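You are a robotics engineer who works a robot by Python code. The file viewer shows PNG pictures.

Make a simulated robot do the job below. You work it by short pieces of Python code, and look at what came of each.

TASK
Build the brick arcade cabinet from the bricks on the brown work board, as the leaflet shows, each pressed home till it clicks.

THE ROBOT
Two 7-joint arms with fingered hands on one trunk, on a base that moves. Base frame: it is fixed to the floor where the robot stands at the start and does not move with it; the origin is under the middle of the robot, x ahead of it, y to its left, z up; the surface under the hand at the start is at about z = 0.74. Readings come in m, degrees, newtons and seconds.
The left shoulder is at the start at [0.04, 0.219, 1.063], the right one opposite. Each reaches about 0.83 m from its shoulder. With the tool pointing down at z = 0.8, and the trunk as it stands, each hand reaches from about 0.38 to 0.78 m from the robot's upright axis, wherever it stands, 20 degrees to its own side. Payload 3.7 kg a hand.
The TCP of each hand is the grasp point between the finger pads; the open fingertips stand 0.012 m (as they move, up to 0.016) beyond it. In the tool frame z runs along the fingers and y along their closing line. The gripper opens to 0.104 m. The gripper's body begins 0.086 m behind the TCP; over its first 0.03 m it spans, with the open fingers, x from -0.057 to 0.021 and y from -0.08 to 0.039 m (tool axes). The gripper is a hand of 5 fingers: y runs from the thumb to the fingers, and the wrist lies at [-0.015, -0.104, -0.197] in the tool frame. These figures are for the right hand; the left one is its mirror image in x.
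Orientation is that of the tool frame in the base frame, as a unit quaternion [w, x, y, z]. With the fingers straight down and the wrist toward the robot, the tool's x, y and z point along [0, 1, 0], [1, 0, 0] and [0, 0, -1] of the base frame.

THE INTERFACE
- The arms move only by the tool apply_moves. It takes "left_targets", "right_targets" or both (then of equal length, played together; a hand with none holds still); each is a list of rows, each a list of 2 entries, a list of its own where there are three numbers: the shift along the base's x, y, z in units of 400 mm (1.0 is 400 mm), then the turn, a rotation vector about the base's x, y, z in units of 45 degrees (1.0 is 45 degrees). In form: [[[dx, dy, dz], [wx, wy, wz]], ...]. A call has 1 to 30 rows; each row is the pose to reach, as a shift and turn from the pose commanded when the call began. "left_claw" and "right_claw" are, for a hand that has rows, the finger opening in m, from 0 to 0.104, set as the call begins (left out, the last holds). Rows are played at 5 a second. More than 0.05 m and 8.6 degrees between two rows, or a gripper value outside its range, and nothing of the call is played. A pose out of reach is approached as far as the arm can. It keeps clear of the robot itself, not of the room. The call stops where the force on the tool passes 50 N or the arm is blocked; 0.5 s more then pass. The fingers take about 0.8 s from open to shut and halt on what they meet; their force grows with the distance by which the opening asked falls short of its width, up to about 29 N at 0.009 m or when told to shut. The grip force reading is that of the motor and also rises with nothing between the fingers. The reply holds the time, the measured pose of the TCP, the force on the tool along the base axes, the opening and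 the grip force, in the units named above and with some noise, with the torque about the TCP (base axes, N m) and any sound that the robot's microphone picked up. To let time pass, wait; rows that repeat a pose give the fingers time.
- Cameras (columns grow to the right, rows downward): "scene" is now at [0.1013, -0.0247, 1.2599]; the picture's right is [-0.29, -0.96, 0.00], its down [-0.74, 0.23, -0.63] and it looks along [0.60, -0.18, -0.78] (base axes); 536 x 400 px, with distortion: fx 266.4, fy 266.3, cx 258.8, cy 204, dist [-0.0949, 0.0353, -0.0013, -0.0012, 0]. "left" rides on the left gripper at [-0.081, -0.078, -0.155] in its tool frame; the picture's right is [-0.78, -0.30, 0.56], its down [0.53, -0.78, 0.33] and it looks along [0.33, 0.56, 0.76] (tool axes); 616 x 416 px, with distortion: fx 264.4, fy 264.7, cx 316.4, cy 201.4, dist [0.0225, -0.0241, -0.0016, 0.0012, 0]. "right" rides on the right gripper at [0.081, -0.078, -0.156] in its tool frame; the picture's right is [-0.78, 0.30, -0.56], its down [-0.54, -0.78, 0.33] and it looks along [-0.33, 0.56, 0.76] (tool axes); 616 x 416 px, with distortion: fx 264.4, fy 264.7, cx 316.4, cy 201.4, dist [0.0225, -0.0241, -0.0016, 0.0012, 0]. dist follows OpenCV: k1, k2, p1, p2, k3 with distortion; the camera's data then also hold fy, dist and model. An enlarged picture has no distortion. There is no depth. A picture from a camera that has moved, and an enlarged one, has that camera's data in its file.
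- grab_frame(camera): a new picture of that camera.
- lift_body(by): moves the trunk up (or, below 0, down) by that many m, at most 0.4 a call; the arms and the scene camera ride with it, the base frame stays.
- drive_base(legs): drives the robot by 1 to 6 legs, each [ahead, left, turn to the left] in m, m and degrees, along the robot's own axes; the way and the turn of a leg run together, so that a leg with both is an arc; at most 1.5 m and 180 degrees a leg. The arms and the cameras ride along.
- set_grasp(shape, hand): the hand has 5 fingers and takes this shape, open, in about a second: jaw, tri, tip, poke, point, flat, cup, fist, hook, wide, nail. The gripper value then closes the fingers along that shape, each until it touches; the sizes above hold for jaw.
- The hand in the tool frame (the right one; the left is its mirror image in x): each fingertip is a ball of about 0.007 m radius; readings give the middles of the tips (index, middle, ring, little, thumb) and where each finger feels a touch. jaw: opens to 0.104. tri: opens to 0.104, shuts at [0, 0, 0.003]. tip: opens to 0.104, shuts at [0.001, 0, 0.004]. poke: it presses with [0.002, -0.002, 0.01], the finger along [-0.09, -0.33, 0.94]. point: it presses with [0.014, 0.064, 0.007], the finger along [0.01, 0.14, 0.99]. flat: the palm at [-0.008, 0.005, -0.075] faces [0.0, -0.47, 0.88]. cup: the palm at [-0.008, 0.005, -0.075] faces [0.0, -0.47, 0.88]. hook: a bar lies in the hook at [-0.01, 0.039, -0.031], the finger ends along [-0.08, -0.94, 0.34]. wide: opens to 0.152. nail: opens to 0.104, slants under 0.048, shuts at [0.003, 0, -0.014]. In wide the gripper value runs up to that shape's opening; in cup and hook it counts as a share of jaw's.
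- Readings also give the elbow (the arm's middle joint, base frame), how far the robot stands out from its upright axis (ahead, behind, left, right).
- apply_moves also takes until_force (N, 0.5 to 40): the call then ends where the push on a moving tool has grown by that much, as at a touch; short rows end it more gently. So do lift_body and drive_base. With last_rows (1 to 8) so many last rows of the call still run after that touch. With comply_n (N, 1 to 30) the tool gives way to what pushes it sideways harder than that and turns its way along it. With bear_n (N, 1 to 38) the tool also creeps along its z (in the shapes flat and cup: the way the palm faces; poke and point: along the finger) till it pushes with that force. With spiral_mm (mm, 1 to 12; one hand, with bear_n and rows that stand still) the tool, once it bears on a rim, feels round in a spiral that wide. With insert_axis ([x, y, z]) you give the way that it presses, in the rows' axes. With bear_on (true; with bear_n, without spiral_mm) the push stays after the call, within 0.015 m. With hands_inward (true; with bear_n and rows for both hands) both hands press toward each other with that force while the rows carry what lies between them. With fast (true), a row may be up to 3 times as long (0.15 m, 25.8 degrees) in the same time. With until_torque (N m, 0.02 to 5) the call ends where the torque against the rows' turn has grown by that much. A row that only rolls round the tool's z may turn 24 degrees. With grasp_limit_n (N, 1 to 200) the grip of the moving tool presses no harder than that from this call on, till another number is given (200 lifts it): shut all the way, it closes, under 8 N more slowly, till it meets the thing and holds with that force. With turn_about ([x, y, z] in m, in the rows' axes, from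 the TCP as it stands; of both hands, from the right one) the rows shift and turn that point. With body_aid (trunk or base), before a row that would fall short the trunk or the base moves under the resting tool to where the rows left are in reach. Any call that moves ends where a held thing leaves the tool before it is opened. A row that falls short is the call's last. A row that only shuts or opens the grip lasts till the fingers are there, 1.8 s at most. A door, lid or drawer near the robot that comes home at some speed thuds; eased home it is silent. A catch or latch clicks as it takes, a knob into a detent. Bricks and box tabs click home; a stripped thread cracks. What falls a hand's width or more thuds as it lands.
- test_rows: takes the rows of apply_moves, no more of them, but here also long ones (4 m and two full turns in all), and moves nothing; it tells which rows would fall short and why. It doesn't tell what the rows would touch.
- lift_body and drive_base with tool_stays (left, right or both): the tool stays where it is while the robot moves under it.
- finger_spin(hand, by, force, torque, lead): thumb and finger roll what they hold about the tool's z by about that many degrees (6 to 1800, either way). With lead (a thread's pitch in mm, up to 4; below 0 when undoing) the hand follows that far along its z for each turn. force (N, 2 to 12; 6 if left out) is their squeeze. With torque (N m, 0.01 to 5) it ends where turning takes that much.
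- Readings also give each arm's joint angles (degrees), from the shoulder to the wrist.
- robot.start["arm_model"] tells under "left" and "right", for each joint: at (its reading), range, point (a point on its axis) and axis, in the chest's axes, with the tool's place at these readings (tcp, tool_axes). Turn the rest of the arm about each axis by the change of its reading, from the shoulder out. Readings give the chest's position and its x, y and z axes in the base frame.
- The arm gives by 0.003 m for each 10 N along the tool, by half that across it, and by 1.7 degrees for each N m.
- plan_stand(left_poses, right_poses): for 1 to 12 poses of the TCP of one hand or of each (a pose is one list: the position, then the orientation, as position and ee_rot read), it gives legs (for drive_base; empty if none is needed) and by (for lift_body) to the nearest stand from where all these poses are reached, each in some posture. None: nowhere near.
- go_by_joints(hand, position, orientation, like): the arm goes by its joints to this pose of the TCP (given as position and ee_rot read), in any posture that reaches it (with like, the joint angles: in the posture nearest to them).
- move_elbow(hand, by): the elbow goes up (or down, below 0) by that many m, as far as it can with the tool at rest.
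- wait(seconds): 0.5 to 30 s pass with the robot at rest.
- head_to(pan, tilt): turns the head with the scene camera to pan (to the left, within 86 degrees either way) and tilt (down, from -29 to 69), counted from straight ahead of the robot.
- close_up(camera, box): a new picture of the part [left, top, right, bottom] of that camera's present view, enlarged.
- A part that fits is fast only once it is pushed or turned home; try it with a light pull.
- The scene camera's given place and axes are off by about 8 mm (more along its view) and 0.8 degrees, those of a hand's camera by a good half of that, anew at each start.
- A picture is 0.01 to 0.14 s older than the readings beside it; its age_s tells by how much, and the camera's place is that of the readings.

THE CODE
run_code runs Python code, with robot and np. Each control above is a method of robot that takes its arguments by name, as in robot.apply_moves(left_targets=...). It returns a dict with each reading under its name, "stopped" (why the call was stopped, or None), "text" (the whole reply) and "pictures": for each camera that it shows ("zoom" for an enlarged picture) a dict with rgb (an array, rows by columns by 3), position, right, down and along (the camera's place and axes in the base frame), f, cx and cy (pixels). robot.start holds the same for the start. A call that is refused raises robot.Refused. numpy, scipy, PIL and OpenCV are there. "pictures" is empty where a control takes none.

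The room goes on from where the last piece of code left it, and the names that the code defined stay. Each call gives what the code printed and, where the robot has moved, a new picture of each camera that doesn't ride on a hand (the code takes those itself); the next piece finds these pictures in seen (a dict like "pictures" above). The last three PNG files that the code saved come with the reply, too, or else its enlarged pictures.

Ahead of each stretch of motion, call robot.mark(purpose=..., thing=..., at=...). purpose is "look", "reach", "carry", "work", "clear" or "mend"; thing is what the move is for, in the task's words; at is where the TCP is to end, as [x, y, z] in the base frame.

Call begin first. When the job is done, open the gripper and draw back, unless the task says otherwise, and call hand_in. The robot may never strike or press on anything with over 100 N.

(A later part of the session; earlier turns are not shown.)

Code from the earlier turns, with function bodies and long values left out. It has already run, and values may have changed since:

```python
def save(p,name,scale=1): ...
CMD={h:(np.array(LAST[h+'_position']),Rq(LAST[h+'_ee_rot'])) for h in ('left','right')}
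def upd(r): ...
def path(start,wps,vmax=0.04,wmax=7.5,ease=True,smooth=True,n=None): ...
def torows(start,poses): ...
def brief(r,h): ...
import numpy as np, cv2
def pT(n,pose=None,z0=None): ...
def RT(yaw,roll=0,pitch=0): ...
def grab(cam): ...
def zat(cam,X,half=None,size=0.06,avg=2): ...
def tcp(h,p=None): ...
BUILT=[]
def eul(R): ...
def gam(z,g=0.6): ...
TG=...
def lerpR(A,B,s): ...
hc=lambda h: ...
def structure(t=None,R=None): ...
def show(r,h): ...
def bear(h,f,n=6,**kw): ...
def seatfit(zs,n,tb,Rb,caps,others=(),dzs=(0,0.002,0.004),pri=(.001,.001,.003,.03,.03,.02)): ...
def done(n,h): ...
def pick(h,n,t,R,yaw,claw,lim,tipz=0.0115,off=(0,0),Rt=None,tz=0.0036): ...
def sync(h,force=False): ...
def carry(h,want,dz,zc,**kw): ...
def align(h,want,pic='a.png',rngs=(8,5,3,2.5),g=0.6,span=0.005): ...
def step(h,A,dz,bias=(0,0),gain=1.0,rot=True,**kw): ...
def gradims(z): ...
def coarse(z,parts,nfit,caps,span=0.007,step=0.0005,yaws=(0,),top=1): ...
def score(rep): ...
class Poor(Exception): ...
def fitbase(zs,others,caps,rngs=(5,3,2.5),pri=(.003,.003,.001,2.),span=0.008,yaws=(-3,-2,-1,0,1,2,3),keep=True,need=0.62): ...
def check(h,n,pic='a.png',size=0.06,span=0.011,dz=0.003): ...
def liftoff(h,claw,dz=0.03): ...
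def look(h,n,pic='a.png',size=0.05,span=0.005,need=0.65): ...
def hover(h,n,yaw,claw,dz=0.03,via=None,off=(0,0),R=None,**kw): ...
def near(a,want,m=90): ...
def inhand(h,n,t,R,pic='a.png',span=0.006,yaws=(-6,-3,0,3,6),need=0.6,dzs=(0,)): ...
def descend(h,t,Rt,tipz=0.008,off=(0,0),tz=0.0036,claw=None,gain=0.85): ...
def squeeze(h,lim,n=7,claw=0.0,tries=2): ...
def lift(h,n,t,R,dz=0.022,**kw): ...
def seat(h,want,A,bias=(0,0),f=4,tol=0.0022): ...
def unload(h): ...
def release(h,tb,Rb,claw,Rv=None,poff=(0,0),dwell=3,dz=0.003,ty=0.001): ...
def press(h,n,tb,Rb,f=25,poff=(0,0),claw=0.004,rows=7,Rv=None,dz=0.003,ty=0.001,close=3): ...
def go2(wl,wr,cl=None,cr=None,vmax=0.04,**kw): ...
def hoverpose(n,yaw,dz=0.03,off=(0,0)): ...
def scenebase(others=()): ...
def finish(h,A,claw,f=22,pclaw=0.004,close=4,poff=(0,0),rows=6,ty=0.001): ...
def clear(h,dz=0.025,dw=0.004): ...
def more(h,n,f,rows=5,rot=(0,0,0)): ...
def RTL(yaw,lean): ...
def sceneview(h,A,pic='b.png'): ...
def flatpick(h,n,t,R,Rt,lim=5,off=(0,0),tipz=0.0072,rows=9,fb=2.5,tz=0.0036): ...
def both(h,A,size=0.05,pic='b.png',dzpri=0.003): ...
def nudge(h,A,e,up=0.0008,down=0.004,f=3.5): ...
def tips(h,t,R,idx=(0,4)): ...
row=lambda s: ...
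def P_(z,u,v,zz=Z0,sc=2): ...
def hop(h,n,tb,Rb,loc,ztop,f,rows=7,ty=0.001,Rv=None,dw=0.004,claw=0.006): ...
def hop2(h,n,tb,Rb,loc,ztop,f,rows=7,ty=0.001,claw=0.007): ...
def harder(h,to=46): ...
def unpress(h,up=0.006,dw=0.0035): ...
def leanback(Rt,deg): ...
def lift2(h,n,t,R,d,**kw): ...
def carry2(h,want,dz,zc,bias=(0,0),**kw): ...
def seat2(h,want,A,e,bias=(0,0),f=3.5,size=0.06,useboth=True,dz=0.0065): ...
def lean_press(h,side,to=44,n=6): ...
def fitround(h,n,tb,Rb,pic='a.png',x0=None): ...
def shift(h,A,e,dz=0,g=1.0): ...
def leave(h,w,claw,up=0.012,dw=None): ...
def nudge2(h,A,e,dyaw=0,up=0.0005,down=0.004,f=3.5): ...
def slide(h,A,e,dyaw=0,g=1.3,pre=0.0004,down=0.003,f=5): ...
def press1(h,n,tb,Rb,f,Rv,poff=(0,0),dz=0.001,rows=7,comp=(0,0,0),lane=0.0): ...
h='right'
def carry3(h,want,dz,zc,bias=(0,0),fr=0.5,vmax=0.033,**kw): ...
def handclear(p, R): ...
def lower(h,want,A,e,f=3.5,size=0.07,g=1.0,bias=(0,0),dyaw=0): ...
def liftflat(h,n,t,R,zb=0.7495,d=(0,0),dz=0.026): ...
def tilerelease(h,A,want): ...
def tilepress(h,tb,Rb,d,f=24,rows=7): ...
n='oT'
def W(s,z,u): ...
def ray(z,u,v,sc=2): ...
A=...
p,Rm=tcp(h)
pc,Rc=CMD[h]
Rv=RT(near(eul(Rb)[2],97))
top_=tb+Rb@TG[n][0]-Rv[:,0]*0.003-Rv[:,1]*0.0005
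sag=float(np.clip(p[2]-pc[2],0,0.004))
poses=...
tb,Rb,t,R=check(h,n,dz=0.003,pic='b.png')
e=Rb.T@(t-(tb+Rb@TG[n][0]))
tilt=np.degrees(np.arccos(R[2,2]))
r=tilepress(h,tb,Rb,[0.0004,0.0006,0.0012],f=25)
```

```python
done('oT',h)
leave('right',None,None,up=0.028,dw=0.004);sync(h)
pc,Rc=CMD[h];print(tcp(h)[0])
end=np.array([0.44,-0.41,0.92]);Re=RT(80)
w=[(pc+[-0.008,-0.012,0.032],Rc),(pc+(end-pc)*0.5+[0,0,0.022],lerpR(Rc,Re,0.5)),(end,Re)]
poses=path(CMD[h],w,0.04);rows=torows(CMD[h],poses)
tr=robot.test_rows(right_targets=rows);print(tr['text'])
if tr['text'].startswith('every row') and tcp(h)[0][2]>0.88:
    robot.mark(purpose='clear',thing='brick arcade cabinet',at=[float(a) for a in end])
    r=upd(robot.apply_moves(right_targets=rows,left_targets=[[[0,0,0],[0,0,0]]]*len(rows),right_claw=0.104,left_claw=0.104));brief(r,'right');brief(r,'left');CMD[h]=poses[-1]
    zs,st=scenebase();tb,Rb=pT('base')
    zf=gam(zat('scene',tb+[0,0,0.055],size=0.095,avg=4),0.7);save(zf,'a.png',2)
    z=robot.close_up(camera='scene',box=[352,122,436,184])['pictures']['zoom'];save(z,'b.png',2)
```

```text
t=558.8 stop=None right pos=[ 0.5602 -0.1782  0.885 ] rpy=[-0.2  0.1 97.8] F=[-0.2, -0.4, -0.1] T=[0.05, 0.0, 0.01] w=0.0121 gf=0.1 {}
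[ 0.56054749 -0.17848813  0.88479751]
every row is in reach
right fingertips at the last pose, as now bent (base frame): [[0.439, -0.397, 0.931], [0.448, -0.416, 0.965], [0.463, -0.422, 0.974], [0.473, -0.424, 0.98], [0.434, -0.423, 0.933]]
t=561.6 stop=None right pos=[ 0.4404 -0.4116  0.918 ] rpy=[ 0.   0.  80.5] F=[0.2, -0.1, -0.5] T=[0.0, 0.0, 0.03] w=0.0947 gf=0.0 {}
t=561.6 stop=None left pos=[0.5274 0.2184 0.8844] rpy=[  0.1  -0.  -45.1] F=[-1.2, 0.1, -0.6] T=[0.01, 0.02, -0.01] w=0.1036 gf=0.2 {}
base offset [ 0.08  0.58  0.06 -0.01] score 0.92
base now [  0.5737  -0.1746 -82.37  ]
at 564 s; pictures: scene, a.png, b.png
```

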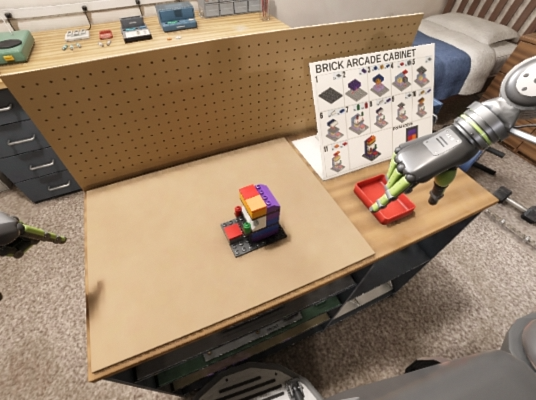

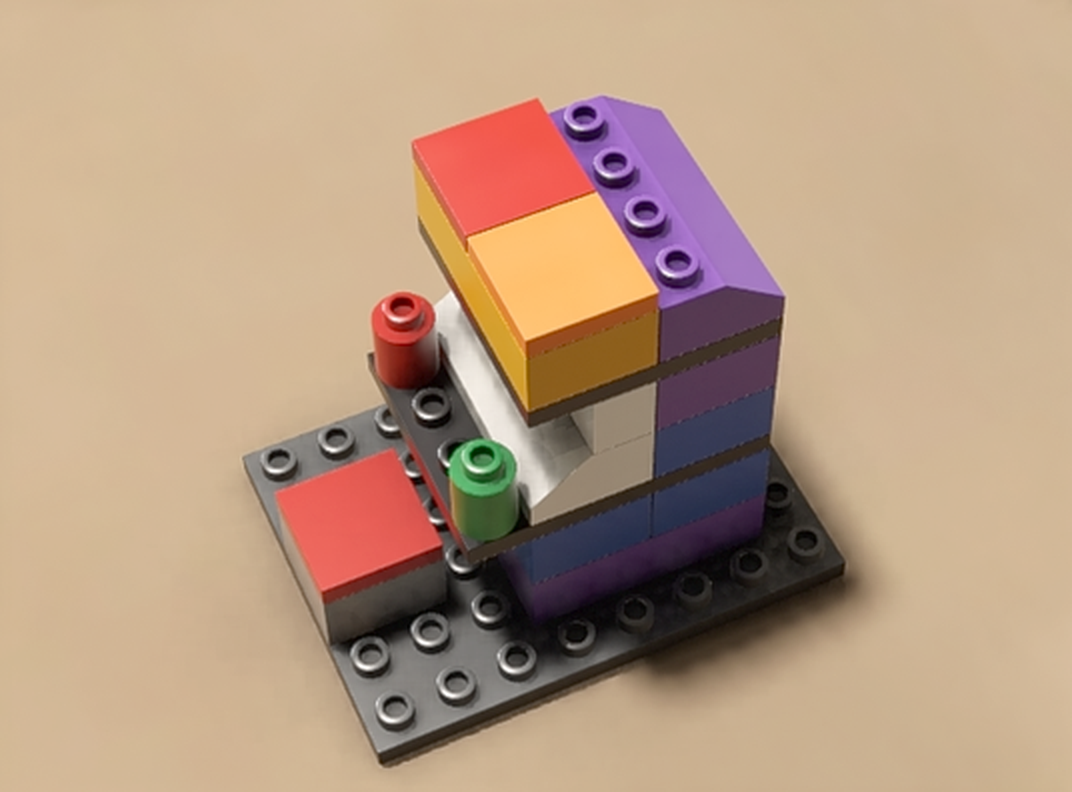

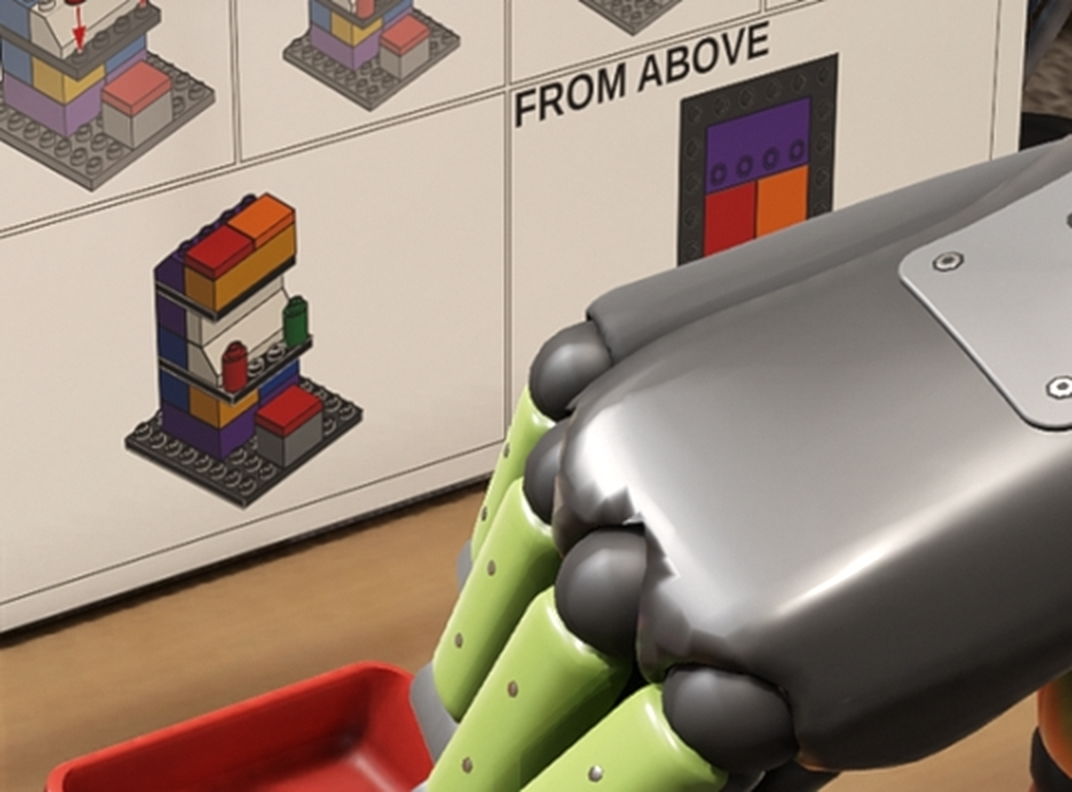

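```python
z=robot.close_up(camera='scene',box=[312,62,400,128])['pictures']['zoom'];save(z,'a.png',2)
ims=[]
for cam in ('left','right'):
    try:
        grab(cam);zz=gam(zat(cam,tb+[0,0,0.055],size=0.11,avg=3),0.7);ims.append(cv2.resize(zz['rgb'],(770,520),interpolation=cv2.INTER_CUBIC))
    except Exception as ex: print(cam,ex)
if ims: save(np.hstack(ims),'b.png')
s0=robot.start['pictures']['scene'];s1=grab('scene')
save(np.hstack([cv2.resize(s['rgb'],None,fx=1.5,fy=1.5,interpolation=cv2.INTER_CUBIC) for s in (s0,s1)]),'c.png')
print([b[0] for b in BUILT],len(BUILT))
```

```text
['pC', 'pB', 'y2', 'b2', 'bA', 'g2', 'rT1', 'p45', 'bB', 'ws', 'rR', 'gR', 'w1', 'pA', 'p44', 'y4', 'ps', 'rT2', 'oT'] 19
at 568 s; pictures: a.png, b.png, c.png
```

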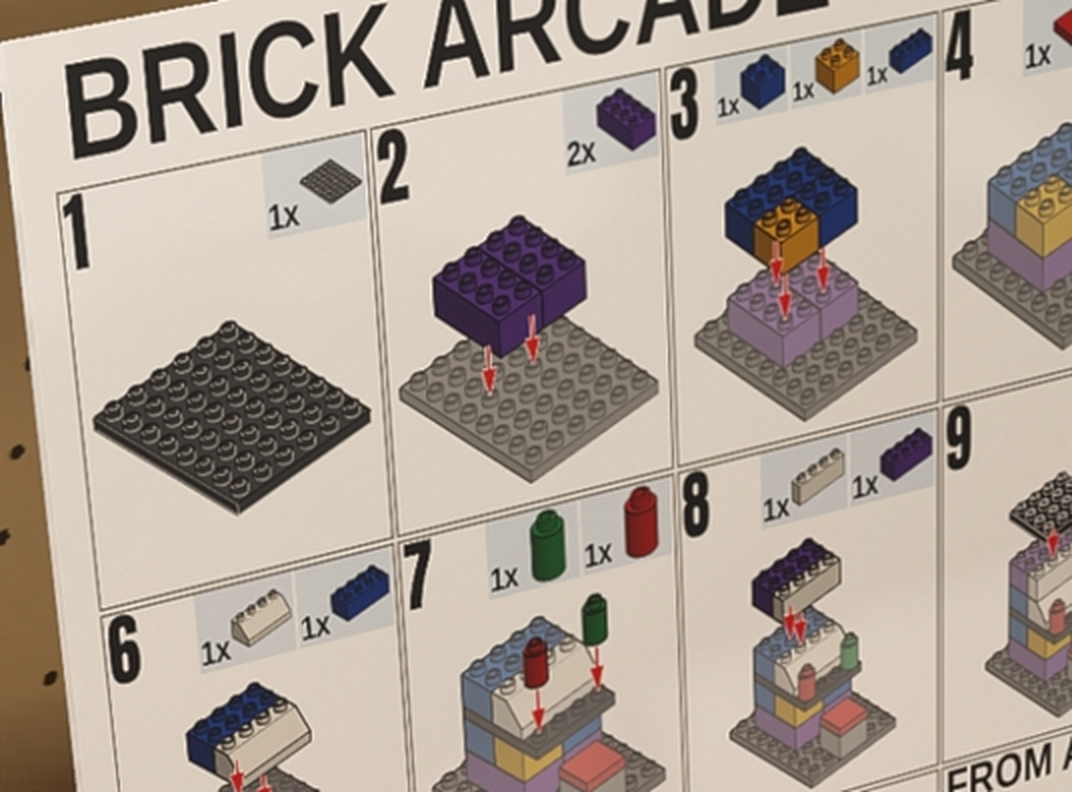

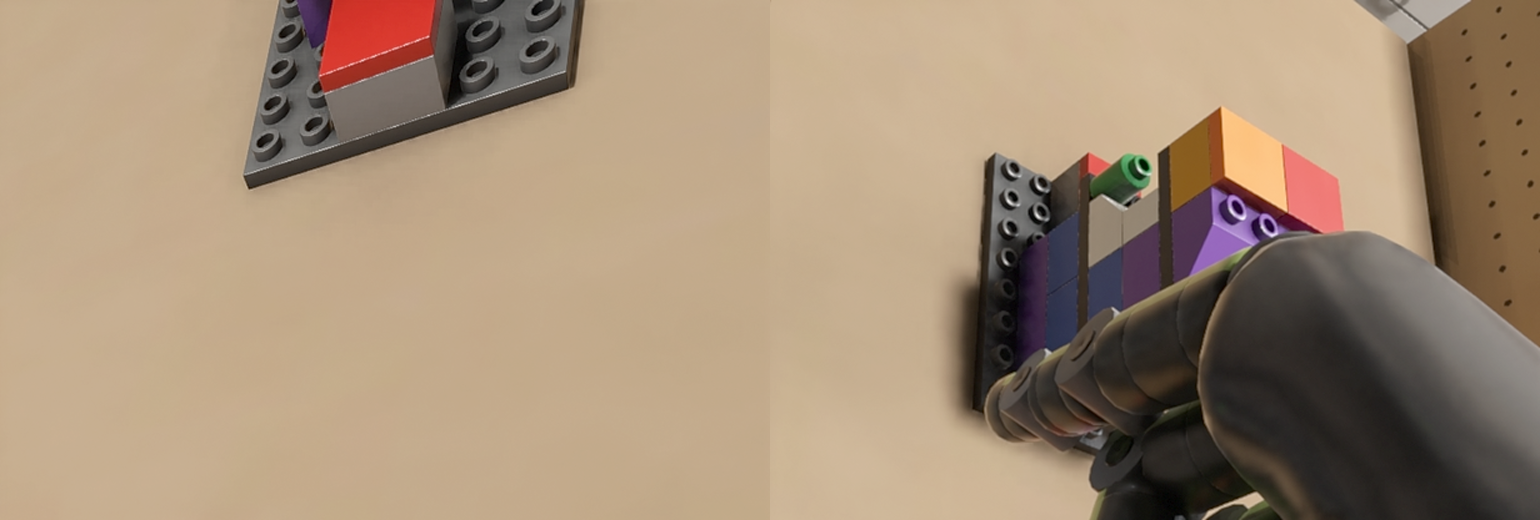

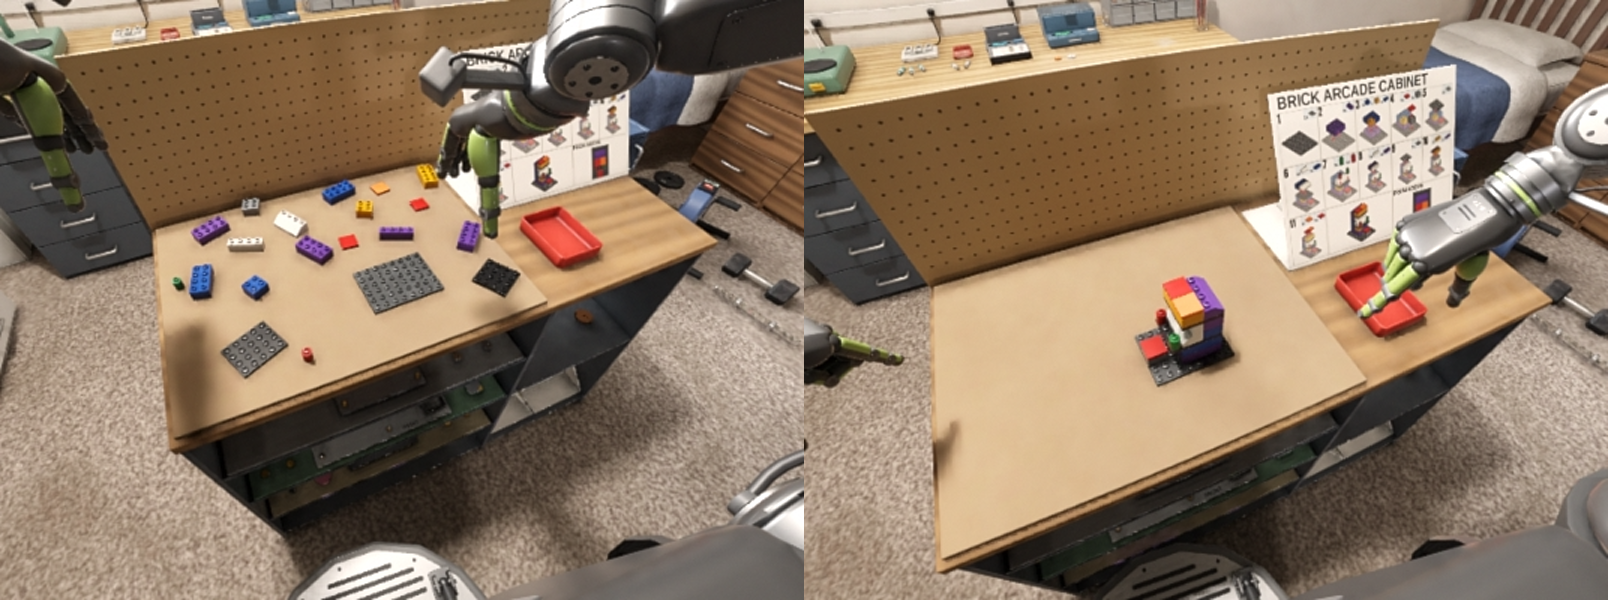

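Request:
hand_in()

```text
Handed in.
```

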